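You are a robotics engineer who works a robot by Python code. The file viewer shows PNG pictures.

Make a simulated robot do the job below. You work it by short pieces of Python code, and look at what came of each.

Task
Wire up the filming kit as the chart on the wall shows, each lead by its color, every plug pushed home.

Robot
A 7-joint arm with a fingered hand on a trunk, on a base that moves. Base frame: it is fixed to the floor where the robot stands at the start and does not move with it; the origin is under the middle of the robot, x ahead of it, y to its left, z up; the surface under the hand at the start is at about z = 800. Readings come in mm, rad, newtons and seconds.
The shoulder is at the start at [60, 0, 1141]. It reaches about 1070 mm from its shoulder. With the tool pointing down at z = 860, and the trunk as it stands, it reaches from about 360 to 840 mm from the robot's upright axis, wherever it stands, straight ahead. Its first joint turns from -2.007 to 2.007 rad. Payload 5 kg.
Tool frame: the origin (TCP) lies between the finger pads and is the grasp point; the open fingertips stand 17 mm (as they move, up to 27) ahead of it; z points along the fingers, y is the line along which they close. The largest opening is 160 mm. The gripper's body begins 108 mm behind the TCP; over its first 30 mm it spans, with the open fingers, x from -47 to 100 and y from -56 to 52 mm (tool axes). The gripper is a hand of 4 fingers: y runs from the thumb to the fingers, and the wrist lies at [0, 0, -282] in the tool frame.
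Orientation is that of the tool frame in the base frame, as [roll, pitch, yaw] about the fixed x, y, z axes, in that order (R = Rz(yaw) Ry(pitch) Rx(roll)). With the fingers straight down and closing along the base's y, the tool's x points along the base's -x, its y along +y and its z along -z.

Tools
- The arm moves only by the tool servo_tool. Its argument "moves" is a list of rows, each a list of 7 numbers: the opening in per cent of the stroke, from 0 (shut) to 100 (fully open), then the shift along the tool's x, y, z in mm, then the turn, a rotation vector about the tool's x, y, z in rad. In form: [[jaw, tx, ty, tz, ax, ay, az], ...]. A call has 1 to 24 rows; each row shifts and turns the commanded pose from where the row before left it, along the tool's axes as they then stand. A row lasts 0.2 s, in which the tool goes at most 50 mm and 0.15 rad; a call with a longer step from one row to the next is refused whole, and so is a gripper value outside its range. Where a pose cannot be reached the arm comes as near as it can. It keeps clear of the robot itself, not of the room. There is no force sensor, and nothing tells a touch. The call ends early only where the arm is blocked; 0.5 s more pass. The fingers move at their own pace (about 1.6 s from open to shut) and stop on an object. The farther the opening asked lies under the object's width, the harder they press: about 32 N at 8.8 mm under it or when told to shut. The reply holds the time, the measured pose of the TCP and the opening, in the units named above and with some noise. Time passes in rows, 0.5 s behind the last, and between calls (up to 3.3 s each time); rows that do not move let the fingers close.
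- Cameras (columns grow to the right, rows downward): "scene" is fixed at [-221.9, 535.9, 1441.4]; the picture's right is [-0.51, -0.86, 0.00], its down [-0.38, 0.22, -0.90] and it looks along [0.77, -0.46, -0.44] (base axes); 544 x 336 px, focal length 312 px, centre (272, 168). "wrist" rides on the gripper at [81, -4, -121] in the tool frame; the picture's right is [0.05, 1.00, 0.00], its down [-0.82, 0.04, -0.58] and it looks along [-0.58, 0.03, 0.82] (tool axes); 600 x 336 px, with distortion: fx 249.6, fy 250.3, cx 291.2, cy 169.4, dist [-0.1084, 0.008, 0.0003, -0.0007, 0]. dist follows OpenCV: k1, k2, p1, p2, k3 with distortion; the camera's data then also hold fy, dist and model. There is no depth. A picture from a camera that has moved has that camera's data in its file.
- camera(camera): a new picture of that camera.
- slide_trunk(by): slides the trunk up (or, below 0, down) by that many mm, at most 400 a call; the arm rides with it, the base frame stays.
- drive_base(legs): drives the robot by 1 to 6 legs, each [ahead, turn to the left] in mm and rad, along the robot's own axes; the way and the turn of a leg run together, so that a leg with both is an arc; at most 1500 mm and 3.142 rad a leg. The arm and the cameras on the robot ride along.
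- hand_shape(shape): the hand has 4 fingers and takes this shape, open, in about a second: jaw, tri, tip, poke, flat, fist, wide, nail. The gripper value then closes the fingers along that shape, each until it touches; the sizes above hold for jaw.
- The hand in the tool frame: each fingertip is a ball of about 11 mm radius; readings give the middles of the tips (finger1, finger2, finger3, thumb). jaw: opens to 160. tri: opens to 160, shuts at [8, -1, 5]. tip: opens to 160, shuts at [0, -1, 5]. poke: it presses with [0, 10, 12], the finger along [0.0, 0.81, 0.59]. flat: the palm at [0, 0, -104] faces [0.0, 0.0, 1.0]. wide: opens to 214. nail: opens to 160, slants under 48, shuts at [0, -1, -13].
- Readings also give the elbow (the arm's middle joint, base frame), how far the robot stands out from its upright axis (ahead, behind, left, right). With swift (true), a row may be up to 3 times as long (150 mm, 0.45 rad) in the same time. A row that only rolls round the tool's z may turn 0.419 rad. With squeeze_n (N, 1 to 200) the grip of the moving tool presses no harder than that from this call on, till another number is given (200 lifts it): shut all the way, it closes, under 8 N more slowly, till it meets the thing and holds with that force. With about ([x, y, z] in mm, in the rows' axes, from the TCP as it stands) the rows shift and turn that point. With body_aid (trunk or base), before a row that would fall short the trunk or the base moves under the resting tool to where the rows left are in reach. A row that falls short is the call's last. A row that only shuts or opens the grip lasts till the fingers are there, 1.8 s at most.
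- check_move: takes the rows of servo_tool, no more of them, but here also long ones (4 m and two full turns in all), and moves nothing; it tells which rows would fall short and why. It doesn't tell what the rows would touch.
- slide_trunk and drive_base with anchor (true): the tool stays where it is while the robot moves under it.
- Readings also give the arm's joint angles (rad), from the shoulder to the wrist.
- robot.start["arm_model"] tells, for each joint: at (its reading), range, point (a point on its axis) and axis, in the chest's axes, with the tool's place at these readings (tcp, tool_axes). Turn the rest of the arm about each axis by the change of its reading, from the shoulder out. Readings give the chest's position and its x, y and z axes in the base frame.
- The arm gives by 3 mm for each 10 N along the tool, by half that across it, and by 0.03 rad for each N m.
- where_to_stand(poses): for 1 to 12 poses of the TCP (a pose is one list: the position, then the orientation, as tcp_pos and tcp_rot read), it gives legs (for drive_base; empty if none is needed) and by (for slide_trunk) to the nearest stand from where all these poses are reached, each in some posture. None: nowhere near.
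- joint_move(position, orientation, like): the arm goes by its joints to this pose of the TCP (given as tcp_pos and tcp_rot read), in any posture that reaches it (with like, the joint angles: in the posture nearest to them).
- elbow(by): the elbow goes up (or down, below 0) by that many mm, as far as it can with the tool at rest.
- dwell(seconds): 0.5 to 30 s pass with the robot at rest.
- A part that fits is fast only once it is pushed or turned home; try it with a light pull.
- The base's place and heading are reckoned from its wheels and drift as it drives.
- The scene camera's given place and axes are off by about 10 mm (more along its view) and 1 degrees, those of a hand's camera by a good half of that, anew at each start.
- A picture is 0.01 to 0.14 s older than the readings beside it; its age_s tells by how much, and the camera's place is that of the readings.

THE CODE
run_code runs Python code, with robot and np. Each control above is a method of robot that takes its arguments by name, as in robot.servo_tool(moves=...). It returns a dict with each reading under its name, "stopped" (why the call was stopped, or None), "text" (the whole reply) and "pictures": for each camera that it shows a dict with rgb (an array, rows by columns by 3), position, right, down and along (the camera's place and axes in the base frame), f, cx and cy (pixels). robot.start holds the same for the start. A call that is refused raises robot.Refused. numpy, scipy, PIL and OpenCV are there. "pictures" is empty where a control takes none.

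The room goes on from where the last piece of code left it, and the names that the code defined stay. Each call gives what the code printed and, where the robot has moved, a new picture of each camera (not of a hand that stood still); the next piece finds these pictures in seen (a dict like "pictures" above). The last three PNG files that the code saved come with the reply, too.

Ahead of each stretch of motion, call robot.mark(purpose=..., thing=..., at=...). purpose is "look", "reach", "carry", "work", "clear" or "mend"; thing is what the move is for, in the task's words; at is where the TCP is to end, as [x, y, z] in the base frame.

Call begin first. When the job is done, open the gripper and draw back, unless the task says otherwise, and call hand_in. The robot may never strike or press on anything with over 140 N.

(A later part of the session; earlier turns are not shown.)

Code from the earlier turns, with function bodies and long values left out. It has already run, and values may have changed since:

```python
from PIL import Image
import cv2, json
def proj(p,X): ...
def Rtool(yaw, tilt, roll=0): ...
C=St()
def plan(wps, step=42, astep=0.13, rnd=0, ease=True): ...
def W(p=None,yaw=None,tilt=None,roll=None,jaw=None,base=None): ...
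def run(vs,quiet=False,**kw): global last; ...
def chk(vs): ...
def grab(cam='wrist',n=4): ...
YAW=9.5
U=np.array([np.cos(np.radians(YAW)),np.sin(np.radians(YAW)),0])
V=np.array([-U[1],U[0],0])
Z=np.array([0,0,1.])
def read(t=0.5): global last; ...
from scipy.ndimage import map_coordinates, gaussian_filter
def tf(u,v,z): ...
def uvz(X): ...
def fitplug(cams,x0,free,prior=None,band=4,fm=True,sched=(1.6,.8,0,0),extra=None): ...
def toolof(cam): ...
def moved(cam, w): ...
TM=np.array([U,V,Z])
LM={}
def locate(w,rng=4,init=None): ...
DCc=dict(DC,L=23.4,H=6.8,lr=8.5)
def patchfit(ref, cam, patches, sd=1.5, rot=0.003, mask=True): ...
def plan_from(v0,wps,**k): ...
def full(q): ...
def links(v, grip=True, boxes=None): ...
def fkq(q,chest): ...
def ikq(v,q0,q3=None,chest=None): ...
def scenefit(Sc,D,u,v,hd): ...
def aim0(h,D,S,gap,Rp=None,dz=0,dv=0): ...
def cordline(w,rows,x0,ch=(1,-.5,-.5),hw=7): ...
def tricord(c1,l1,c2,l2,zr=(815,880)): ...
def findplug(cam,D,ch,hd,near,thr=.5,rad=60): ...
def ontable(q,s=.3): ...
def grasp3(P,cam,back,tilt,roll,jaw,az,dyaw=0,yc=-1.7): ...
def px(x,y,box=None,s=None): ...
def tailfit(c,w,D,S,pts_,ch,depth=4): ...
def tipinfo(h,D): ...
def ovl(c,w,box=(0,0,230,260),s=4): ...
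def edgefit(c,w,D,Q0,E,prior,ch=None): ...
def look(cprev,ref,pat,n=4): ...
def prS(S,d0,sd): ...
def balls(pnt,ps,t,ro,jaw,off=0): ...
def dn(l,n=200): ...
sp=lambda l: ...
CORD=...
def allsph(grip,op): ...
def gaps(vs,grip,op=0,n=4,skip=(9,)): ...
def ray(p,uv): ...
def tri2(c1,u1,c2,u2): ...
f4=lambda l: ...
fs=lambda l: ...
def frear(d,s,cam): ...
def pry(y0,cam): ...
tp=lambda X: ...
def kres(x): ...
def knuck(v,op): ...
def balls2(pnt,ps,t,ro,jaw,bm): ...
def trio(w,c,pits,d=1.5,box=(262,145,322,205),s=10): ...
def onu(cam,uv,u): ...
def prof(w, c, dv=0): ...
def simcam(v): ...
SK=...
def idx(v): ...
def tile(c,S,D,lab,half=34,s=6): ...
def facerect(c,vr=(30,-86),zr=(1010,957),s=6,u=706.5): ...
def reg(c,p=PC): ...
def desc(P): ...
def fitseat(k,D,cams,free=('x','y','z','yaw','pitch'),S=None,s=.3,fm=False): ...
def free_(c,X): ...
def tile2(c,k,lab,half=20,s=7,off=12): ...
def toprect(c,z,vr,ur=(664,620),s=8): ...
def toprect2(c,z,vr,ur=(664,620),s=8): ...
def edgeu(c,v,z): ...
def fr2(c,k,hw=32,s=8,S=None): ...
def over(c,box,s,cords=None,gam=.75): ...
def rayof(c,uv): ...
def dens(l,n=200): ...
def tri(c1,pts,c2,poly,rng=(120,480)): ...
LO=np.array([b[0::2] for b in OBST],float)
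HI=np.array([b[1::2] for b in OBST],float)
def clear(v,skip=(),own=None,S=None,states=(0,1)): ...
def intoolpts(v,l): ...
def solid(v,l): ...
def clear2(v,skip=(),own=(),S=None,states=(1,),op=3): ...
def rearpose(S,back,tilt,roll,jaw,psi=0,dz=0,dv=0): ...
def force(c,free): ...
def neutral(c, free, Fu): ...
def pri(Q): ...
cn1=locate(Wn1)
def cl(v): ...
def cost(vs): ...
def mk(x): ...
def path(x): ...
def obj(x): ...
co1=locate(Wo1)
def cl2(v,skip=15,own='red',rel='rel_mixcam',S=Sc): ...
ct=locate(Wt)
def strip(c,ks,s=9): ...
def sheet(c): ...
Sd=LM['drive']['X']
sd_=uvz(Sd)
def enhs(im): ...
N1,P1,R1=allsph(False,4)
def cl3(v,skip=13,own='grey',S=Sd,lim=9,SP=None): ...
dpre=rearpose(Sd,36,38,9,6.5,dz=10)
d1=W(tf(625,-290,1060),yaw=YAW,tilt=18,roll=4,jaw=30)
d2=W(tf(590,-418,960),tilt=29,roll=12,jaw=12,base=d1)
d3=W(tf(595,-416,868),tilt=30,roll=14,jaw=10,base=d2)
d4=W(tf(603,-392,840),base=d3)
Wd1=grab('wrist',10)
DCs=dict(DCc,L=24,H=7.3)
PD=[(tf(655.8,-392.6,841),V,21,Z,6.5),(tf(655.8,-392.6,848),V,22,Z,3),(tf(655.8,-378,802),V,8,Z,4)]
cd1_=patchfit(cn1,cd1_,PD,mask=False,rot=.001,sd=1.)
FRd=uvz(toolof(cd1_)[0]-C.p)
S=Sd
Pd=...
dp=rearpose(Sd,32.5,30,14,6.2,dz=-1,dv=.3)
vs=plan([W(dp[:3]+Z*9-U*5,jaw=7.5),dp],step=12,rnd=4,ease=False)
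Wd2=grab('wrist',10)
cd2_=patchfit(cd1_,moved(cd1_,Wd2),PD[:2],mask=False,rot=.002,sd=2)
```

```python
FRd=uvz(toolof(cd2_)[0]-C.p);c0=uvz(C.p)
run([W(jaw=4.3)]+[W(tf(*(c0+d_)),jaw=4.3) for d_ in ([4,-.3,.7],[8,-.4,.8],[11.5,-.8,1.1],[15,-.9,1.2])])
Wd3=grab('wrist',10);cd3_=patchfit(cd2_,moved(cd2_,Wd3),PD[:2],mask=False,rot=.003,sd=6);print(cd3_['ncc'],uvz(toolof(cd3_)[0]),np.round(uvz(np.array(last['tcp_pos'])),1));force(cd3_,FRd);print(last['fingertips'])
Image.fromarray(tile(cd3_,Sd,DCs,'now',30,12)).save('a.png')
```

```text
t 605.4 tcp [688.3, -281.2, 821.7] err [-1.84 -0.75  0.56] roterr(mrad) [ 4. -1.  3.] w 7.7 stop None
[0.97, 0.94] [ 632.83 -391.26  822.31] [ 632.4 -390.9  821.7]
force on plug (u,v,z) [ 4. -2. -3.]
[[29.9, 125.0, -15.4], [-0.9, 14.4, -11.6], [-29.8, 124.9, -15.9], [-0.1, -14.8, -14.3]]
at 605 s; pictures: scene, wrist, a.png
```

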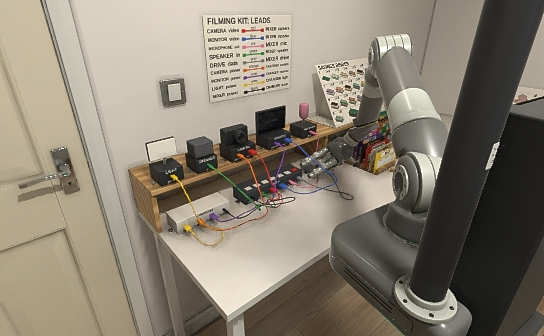

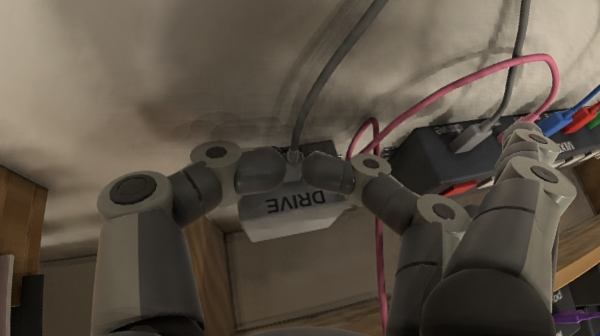

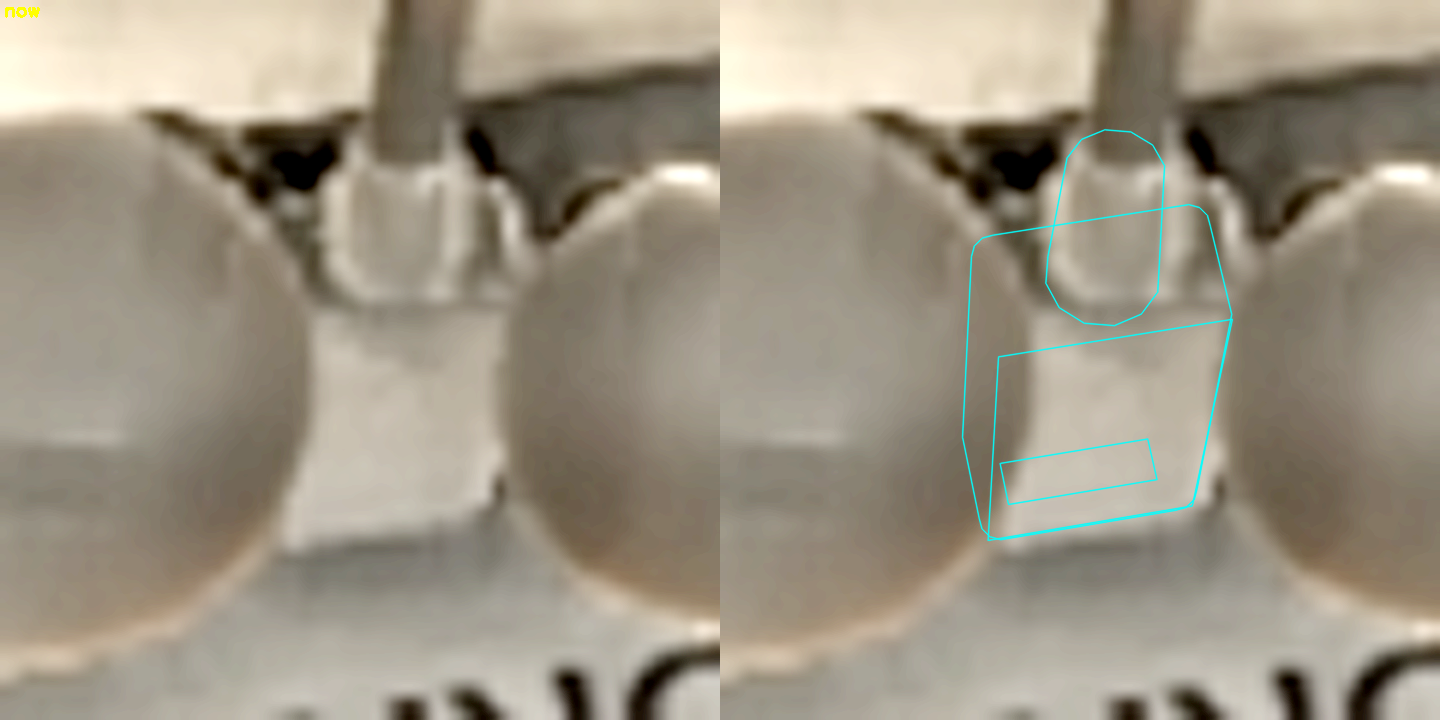

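```python
print(uvz(C.p))
pb=tf(621,-390.2,819.9)
run([W(jaw=7),W(pb,jaw=7),W(pb,jaw=7)],quiet=True)
Wd4=grab('wrist',10);cd4_=patchfit(cd2_,moved(cd2_,Wd4),PD[:2],mask=False,rot=.003,sd=3);print(cd4_['ncc'],uvz(toolof(cd4_)[0]),uvz(toolof(cd4_)[0]-C.p),last['gripper_width'])
Image.fromarray(np.vstack([tile(cd2_,Sd,DCs,'before',26,12),tile(cd4_,Sd,DCs,'now',26,12)])).save('a.png')
```

```text
[ 634.39 -390.51  821.14]
[0.99, 0.98] [ 620.71 -389.6   820.68] [-0.29  0.6   0.78] 11.8
at 607 s; pictures: scene, wrist, a.png
```

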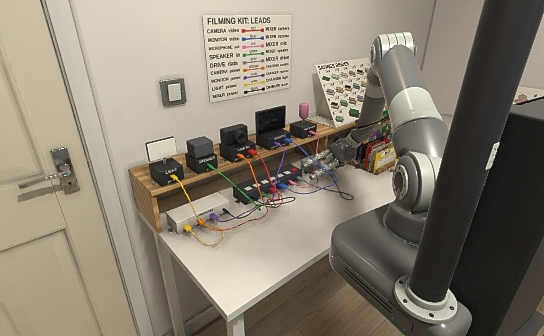

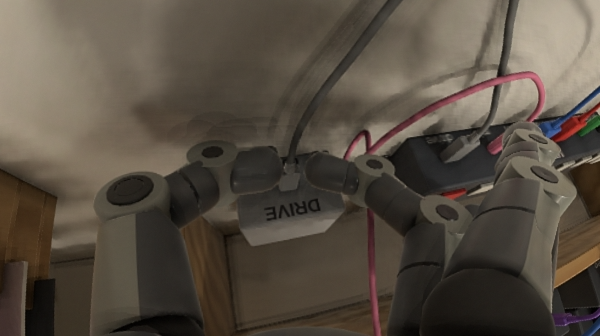

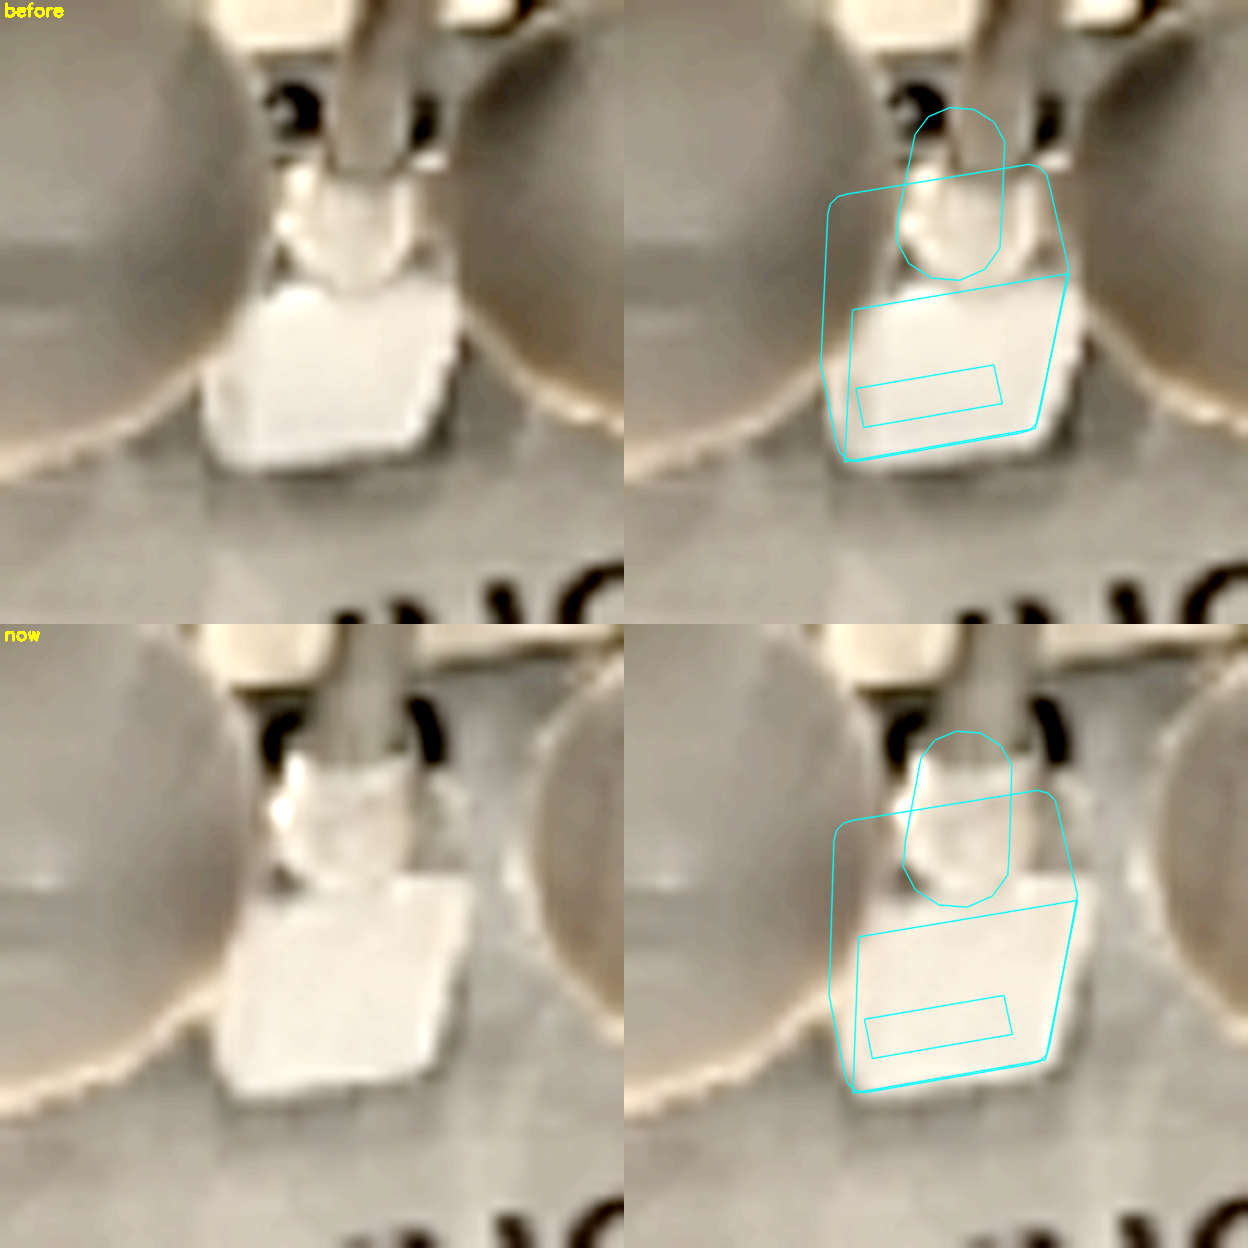

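```python
c0=uvz(C.p)+[0,-1.2,-.9]
run([W(tf(*c0)),W(tf(*c0),jaw=0)],quiet=True)
Wd5=grab('wrist',6);cd5_=patchfit(cd4_,moved(cd4_,Wd5),PD[:2],mask=False,rot=.003,sd=3);print(cd5_['ncc'],uvz(toolof(cd5_)[0]),uvz(toolof(cd5_)[0]-C.p),last['gripper_width'],last['fingertips'])
Image.fromarray(tile(cd5_,Sd,DCs,'now',30,12)).save('a.png')
```

```text
[0.98, 0.95] [ 619.22 -391.08  819.66] [-1.78  0.32  0.66] 0.0 [[29.4, 121.2, -11.9], [0.0, 8.6, -10.9], [-29.7, 123.0, -13.0], [0.7, -11.6, -13.0]]
at 608 s; pictures: scene, wrist, a.png
```

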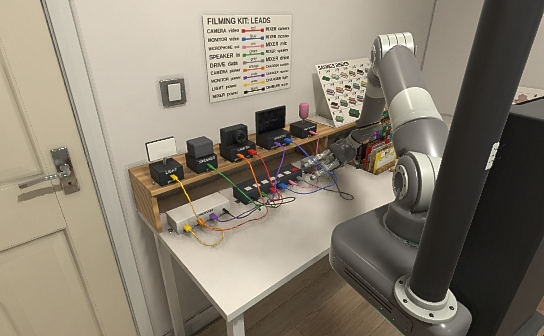

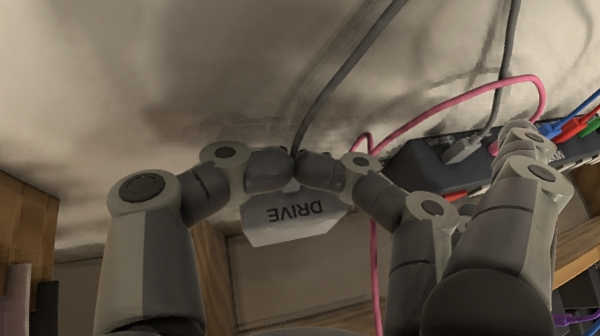

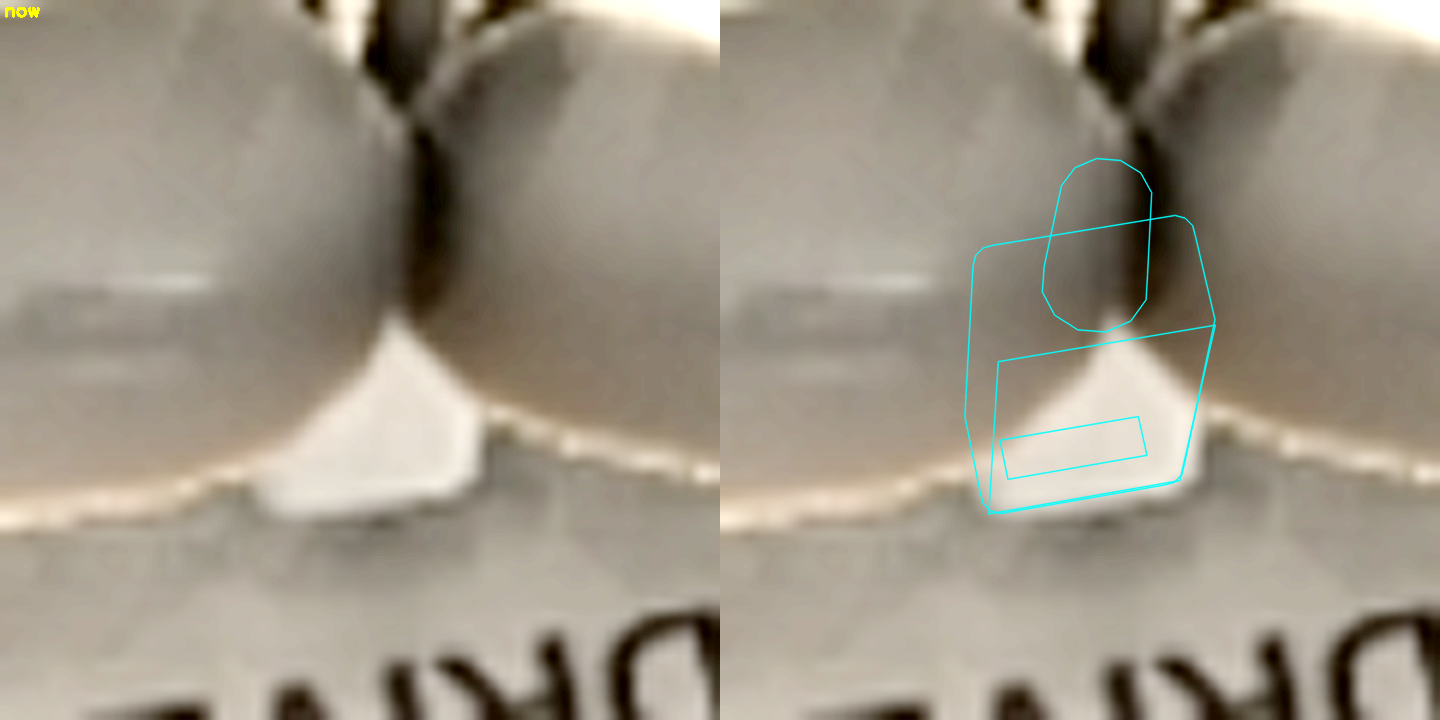

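```python
FRd=np.array([-1.2,0,.6]);c0=uvz(C.p)
run([W(tf(*(c0+d_))) for d_ in ([3,0,.8],[6.5,-.2,1.6],[10,-.4,2])])
Wd6=grab('wrist',8);cd6_=patchfit(cd5_,moved(cd5_,Wd6),PD[:2],mask=False,rot=.003,sd=6);print(cd6_['ncc'],uvz(toolof(cd6_)[0]),np.round(uvz(np.array(last['tcp_pos'])),1),last['fingertips']);force(cd6_,FRd)
Image.fromarray(tile(cd6_,Sd,DCs,'now',30,12)).save('a.png')
```

```text
t 608.9 tcp [677.6, -284.3, 819.2] err [-9.41 -2.02 -1.8 ] roterr(mrad) [5. 4. 2.] w 0.0 stop None
[0.99, 0.98] [ 619.75 -391.77  820.28] [ 621.4 -392.2  819.2] [[30.3, 97.4, 3.8], [-0.3, 9.8, -11.5], [-30.3, 100.9, 3.7], [0.7, -11.6, -13.0]]
force on plug (u,v,z) [60. -3. 20.]
at 609 s; pictures: scene, wrist, a.png
```

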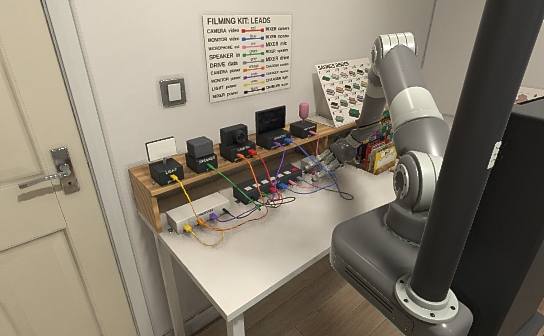

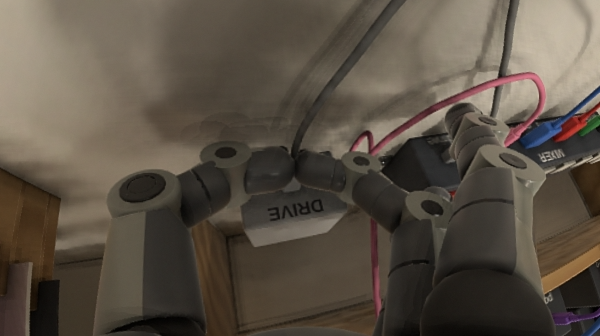

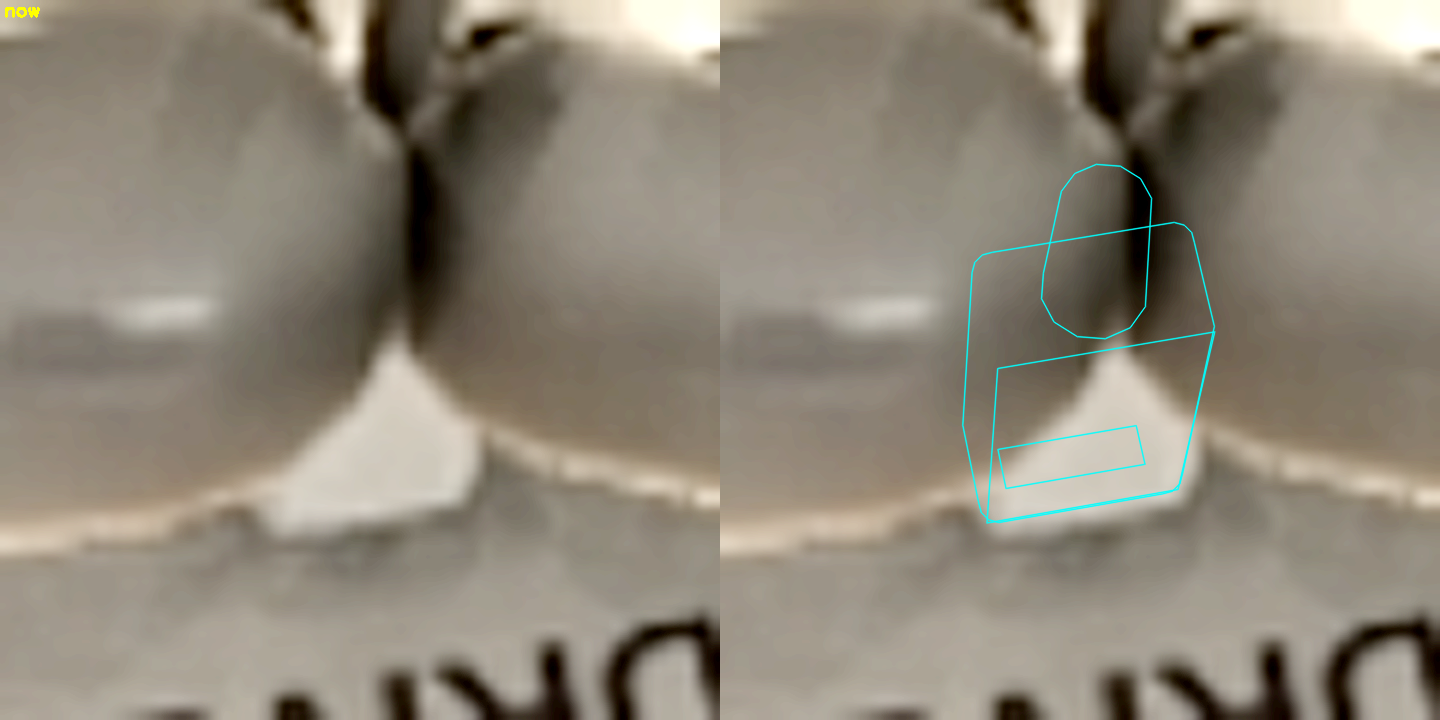

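```python
PD2=PD[:2]+[(tf(655.9,-140,840),V,18,Z,6),(tf(655.9,-283,802),V,8,Z,6)]
def trk(c0,w): return patchfit(c0,moved(c0,w),PD2,mask=False,rot=.002,sd=5)
cd6_=trk(cd5_,Wd6);print(cd6_['ncc'],uvz(toolof(cd6_)[0]))
c0=uvz(C.p)
run([W(tf(*(c0+d_))) for d_ in ([0,.7,1.2],[0,0,2.6],[.3,-.9,1.8],[.5,-.3,1.2])])
Wd7=grab('wrist',10);cd7_=trk(cd6_,Wd7);print(cd7_['ncc'],uvz(toolof(cd7_)[0]),np.round(uvz(np.array(last['tcp_pos'])),1),last['fingertips']);force(cd7_,FRd)
Image.fromarray(tile(cd7_,Sd,DCs,'now',30,12)).save('a.png')
```

```text
[0.99, 0.98, 0.43, 0.99] [ 619.48 -391.77  820.36]
t 609.9 tcp [676.7, -283.7, 820.6] err [-10.85  -1.2   -1.6 ] roterr(mrad) [5. 4. 2.] w 0.0 stop None
[0.98, 0.93, 0.98, 0.98] [ 620.15 -391.97  821.48] [ 620.6 -391.5  820.6] [[30.1, 93.8, 3.9], [-0.3, 9.8, -11.5], [-29.9, 106.6, -0.2], [0.7, -11.6, -13.0]]
force on plug (u,v,z) [61. -4. 20.]
at 610 s; pictures: scene, wrist, a.png
```

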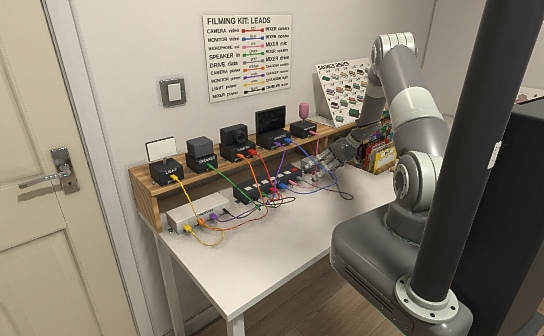

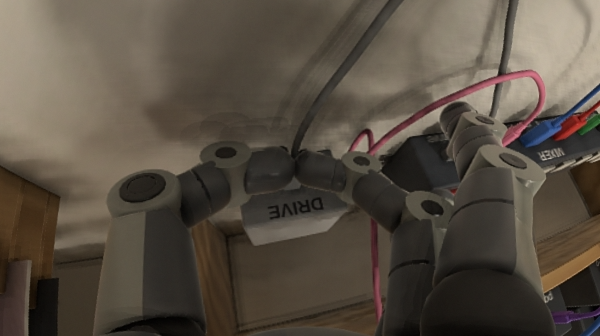

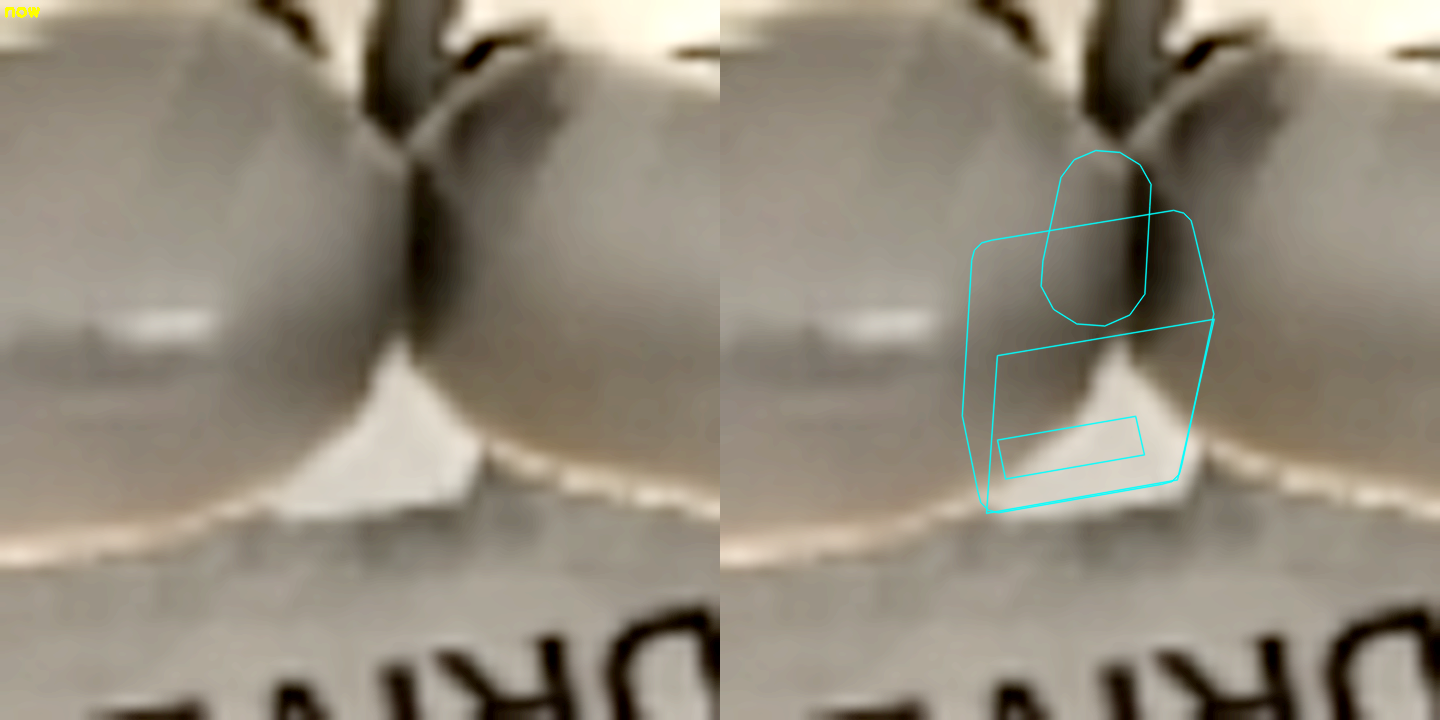

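```python
c0=uvz(C.p)
run([W(tf(*(c0+d_))) for d_ in ([0,.3,1.4],[0,0,2.6],[0,0,1.8])])
Wd8=grab('wrist',10);cd8_=trk(cd7_,Wd8);print(cd8_['ncc'],uvz(toolof(cd8_)[0]),np.round(uvz(np.array(last['tcp_pos'])),1),last['fingertips']);force(cd8_,FRd)
Image.fromarray(tile(cd8_,Sd,DCs,'now',30,12)).save('a.png')
```

```text
t 610.6 tcp [677.4, -283.9, 821.7] err [-10.15  -1.4   -2.3 ] roterr(mrad) [5. 6. 5.] w 0.0 stop None
[0.98, 0.96, 0.99, 0.99] [ 620.   -392.05  822.64] [ 621.3 -391.8  821.7] [[30.1, 93.8, 3.9], [0.3, 9.5, -10.2], [-29.9, 106.6, -0.2], [0.7, -11.6, -13.0]]
force on plug (u,v,z) [63. -3. 23.]
at 611 s; pictures: scene, wrist, a.png
```

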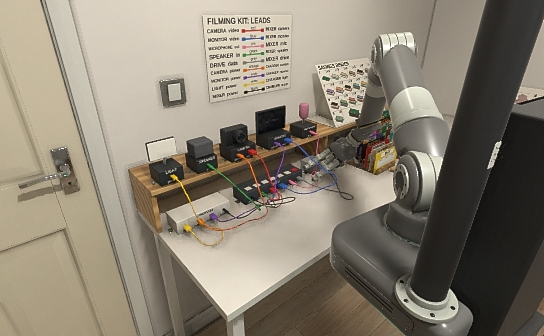

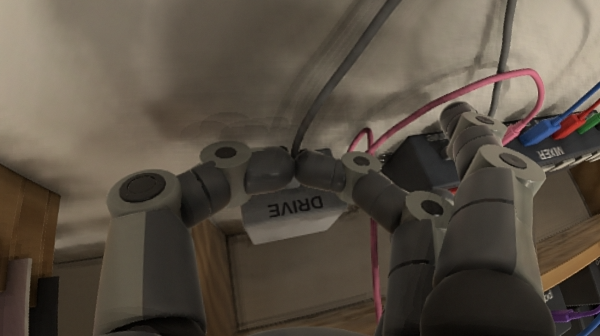

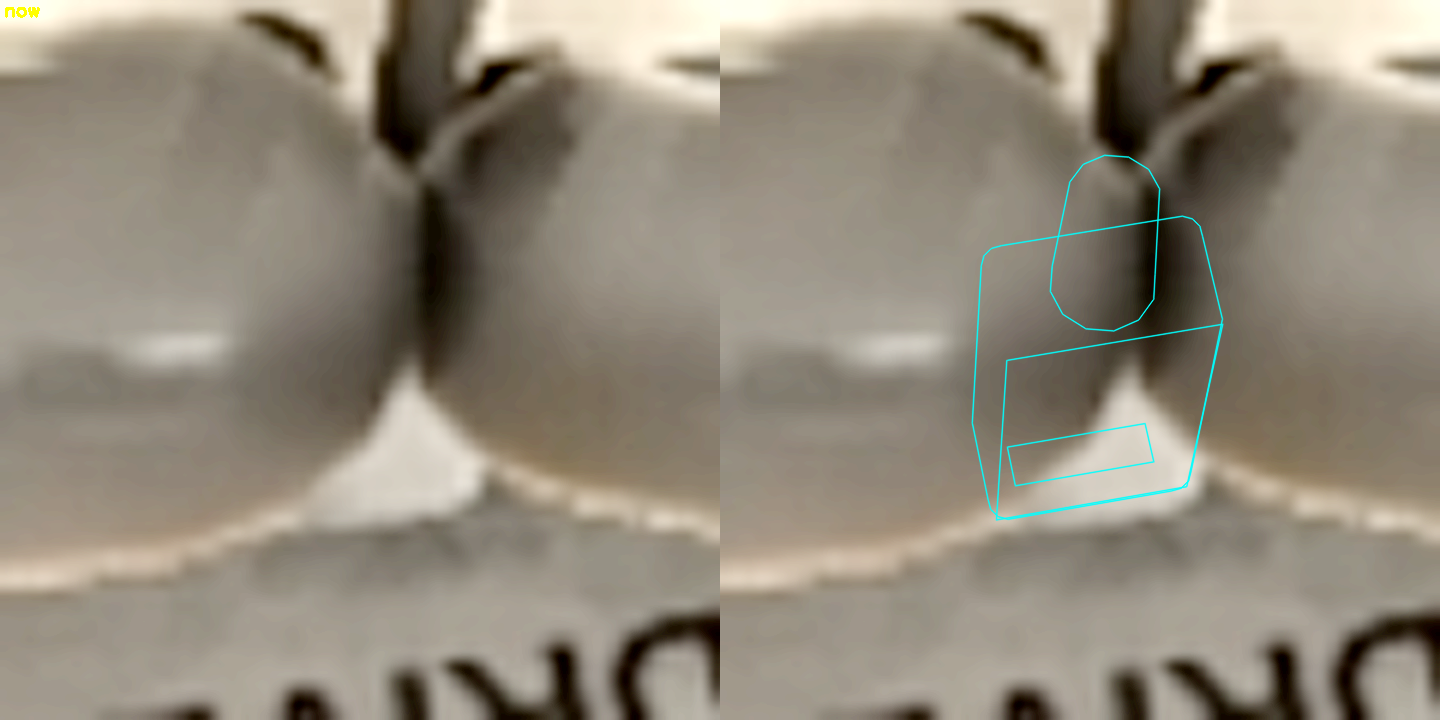

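```python
print(uvz(C.p))
run([W(tf(627,-391,822.6)),W(tf(622.5,-391.6,821.6)),W(tf(620,-391.8,821.3))])
Wd9=grab('wrist',6);cd9_=trk(cd8_,Wd9);print(cd9_['ncc'],uvz(toolof(cd9_)[0]));force(cd9_,FRd)
run([W(jaw=8)],quiet=True)
Wd10=grab('wrist',3);Wd10=grab('wrist',10);cd10_=patchfit(cd2_,trk(cd9_,Wd10),PD[:2],mask=False,rot=.001,sd=.7);print(cd10_['ncc'],uvz(toolof(cd10_)[0]))
Image.fromarray(np.vstack([tile(cd2_,Sd,DCs,'before',26,12),tile(cd10_,Sd,DCs,'after',26,12)])).save('a.png')
```

```text
[ 631.5 -392.1  824. ]
t 611.4 tcp [676.6, -283.2, 821.7] err [0.44 0.9  0.4 ] roterr(mrad) [ 5. -0.  4.] w 0.0 stop None
[-0.02, 0.11, 0.92, 0.53] [ 628.66 -382.54  814.18]
force on plug (u,v,z) [-43. -52.  14.]
[0.02, 0.27] [ 629.3  -384.96  813.05]
at 613 s; pictures: scene, wrist, a.png
```

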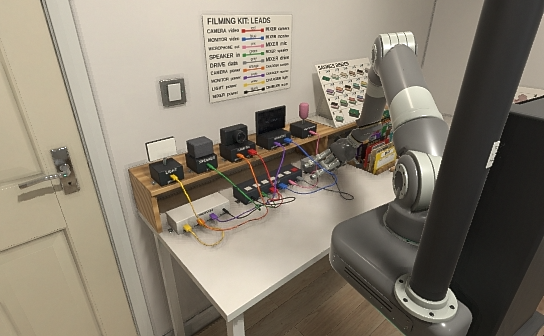

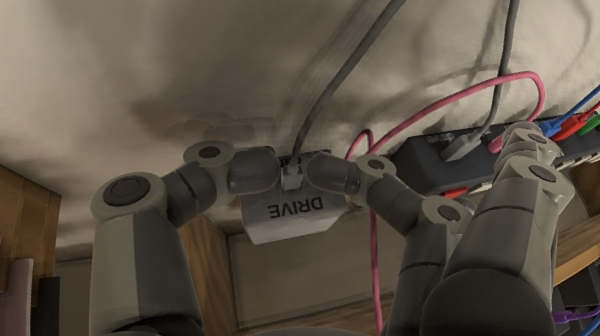

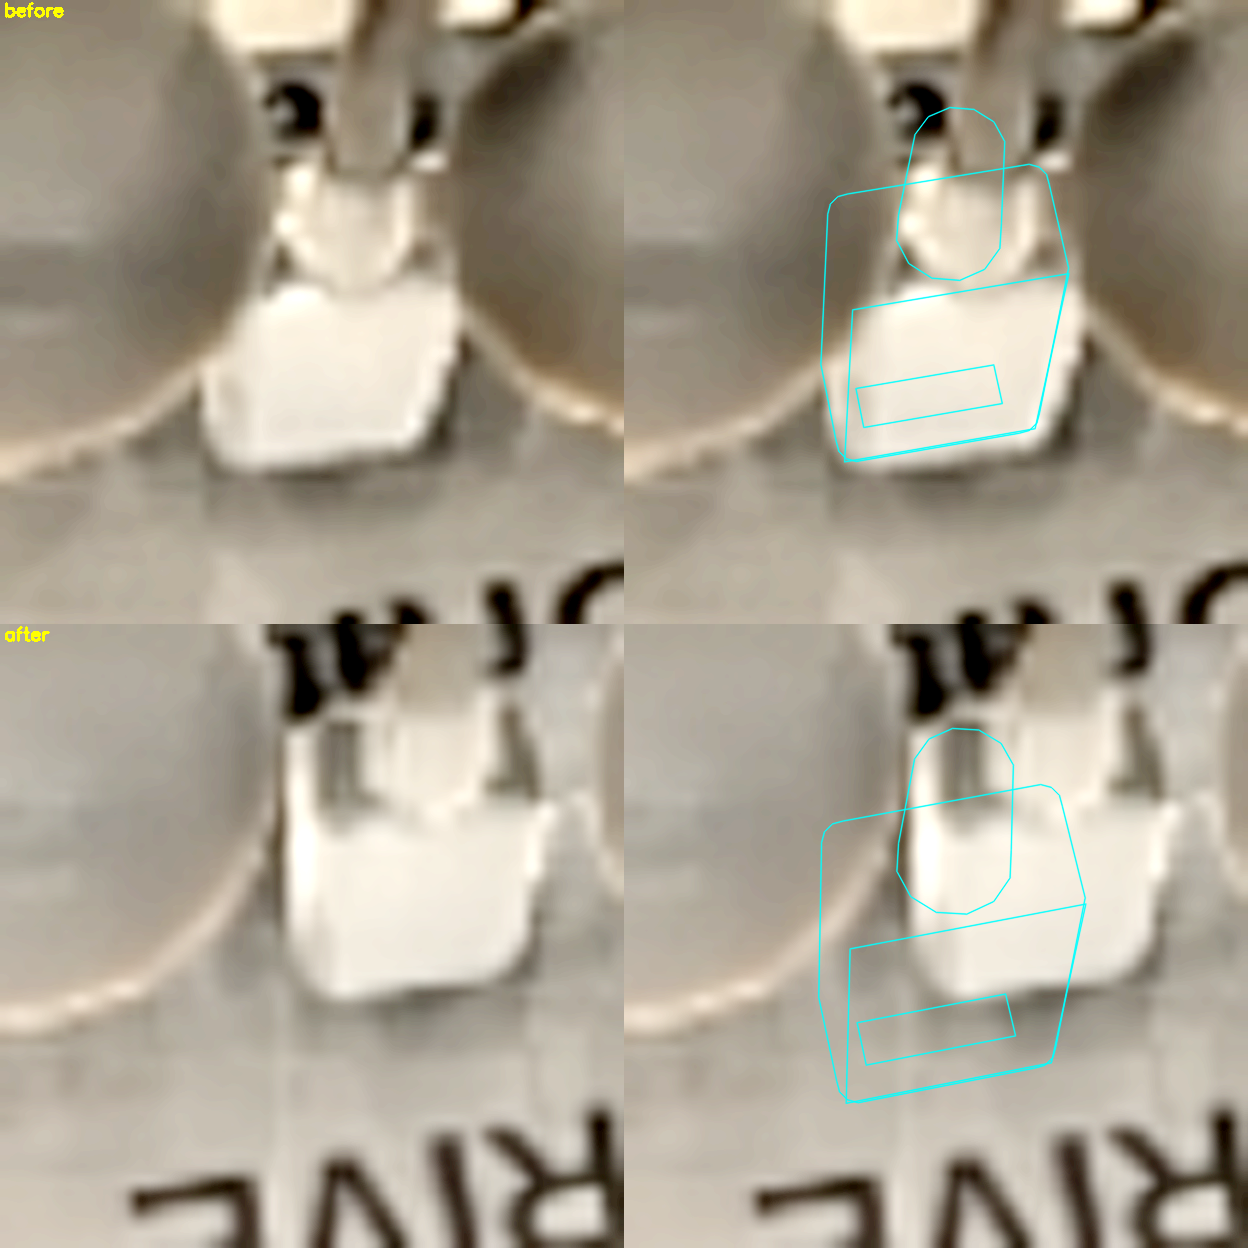

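```python
cd10_=patchfit(cd2_,moved(cd4_,Wd10),PD2[:3],mask=False,rot=.002,sd=2);print(cd10_['ncc'],uvz(toolof(cd10_)[0]),uvz(toolof(cd10_)[0]-C.p))
cd9_=patchfit(cd2_,moved(cd4_,Wd9),PD2[:3],mask=False,rot=.002,sd=2);print(cd9_['ncc'],uvz(toolof(cd9_)[0]))
Image.fromarray(np.vstack([tile(cd2_,Sd,DCs,'before',26,12),tile(cd10_,Sd,DCs,'after',26,12)])).save('a.png')
for c in(cd2_,cd4_,cd10_):
    g=np.arange(-4,4,.1);o=[]
    for dv in(-3,0,3):
        m=proj(c,np.array([Sd+V*dv+Z*(3.6+z_) for z_ in g])).astype(np.float32);s=cv2.remap((c['rgb']@[.3,.59,.11]).astype(np.float32),m[:,:1],m[:,1:],cv2.INTER_CUBIC)[:,0];o.append(round(float(g[np.gradient(gaussian_filter(s,3)).argmin()]),1))
    d_=uvz(Sd-c['position']);print('top edge z',o,'slope',round(d_[2]/d_[0],2))
```

```text
[0.97, 0.94, 0.32] [ 620.92 -392.02  821.7 ] [ 0.92 -0.22  0.4 ]
[0.99, 0.96, 0.91] [ 620.46 -391.59  822.06]
top edge z [0.3, 0.7, 0.3] slope -0.37
top edge z [0.1, 0.0, 0.3] slope -0.37
top edge z [0.7, 0.6, 1.0] slope -0.38
at 613 s; pictures: a.png
```

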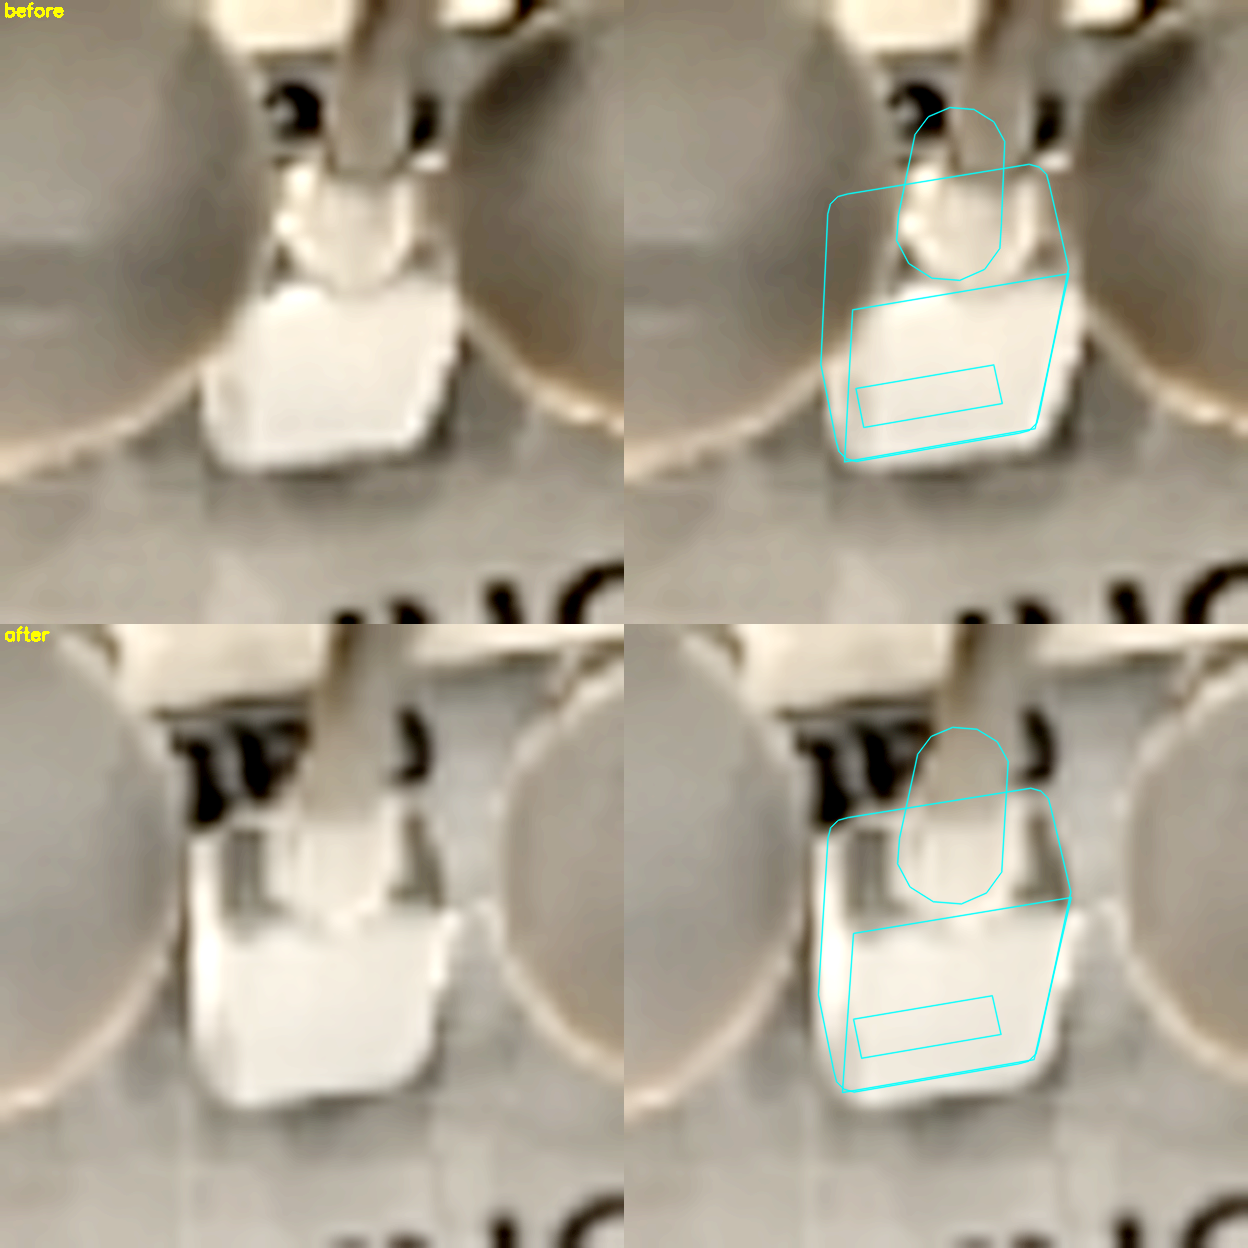

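```python
N1,P1,R1=allsph(False,7)
e0=W(tf(613,-392,832),jaw=10)
fin=W(tf(628,-345,1050),yaw=YAW,tilt=4,roll=0,jaw=100)
vs=[e0]+plan_from(e0,[W(d4[:3],jaw=10,base=d4),d3,W(d2[:3],jaw=20,base=d2),W(tf(600,-390,1020),tilt=16,roll=6,jaw=60,base=d2),fin],rnd=25,step=38);chk(vs)
for v in vs: print(np.round(uvz(v[:3])),np.round(v[3:]),cl3(v,lim=20,SP=allsph(False,v[6]*.8)))
c=simcam(fin);print({k:np.round(proj(c,LM[k]['X'])).astype(int).tolist() for k in SK})
```

```text
every row is in reach
fingertips at the last pose, as now bent (base frame): [[625.0, -119.0, 1064.0], [673.0, -220.0, 1063.0], [686.0, -117.0, 1062.0], [679.0, -257.0, 1064.0]]
[ 613. -392.  832.] [10. 30. 14. 10.] {'hard': (23, 'th', 9), 'pink': (14, 'f2k1')}
[ 602. -396.  844.] [10. 30. 14. 10.] {'hard': (35, 'th', 9), 'blue': (17, 'f1k1')}
[ 595. -414.  873.] [10. 30. 14. 11.] {'hard': (33, 'thk2', 10), 'blue': (15, 'f1')}
[ 593. -417.  907.] [10. 30. 13. 14.] {'hard': (30, 'thk2', 10)}
[ 591. -417.  942.] [ 9. 29. 12. 18.] {'hard': (46, 'thk2', 10)}
[ 593. -410.  976.] [10. 25. 10. 31.] {'hard': (72, 'f3', 24)}
[ 598. -397. 1004.] [ 9. 19.  8. 50.] {'hard': (70, 'f3', 24)}
[ 607. -379. 1027.] [10. 13.  5. 70.] {'hard': (67, 'f3', 24)}
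[ 621. -356. 1042.] [10.  7.  2. 90.] {'hard': (66, 'f3', 24)}
[ 628. -345. 1050.] [ 10.   4.   0. 100.] {'hard': (66, 'f3', 5)}
{'chglight': [605, 122], 'chgcam': [592, 118], 'chgmon': [576, 114], 'chgmix': [558, 110], 'mixpow': [502, 100], 'mixspk': [477, 96], 'mixcam': [449, 92], 'mixmon': [420, 89], 'mixmic': [388, 85], 'mixdrv': [355, 82], 'drive': [259, 74], 'light': [654, 200], 'speaker': [616, 198], 'campow': [565, 196], 'camvid': [536, 195], 'monpow': [448, 191], 'monvid': [399, 188], 'mic': [261, 180]}
at 613 s; pictures: scene, wrist
```

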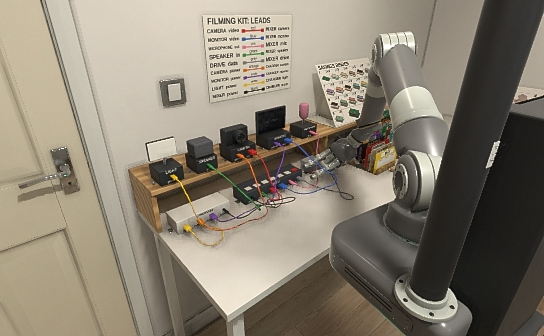

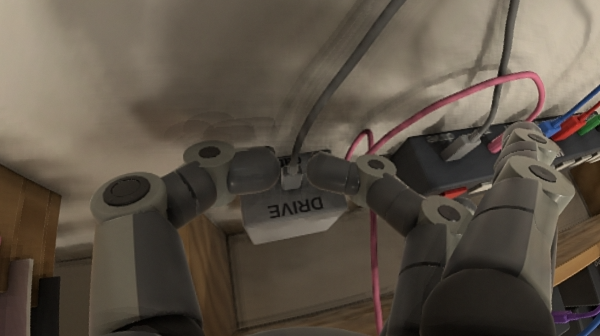

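```python
robot.mark(purpose='clear',thing='grey lead: let go and draw back',at=[float(x) for x in fin[:3]])
run(vs)
We=grab('wrist',3);We=grab('wrist',32);ce=locate(We);print(ce['n'],ce['sd'],uvz(ce['position']))
s1=strip(ce,['mixcam','mixmon','mixmic','mixdrv','drive','mic'])[:,:1728];s2=strip(ct,['mixcam','mixmon','mixmic','mixdrv','drive','mic'])[:,:1728]
Image.fromarray(np.vstack([s1,s2])).save('a.png')
row=[]
for c in(ce,ct):
    im=np.ascontiguousarray(enhs(toprect(c,sd_[2]+3.3,(sd_[1]+22,sd_[1]-22),ur=(sd_[0]+18,sd_[0]-36),s=14))[:756,:616])
    for u_ in(0,-24): im[int((18-u_)*14),:40]=(255,0,0);im[int((18-u_)*14),-40:]=(255,0,0)
    row.append(im)
Image.fromarray(np.hstack(row)).save('b.png')
Se=grab('scene',16);Image.fromarray(np.clip(255*(Se['rgb']/255.)**.8,0,255).astype(np.uint8)).crop((120,70,420,270)).resize((1650,1100),Image.LANCZOS).save('c.png')
```

```text
t 615.2 tcp [675.6, -238.8, 1050.0] err [-0.73 -2.18  0.  ] roterr(mrad) [-2.  3. -0.] w 110.9 stop None
2 [0.55 0.61 0.85] [ 541.28 -351.05 1168.63]
at 616 s; pictures: scene, wrist, a.png, b.png, c.png
```

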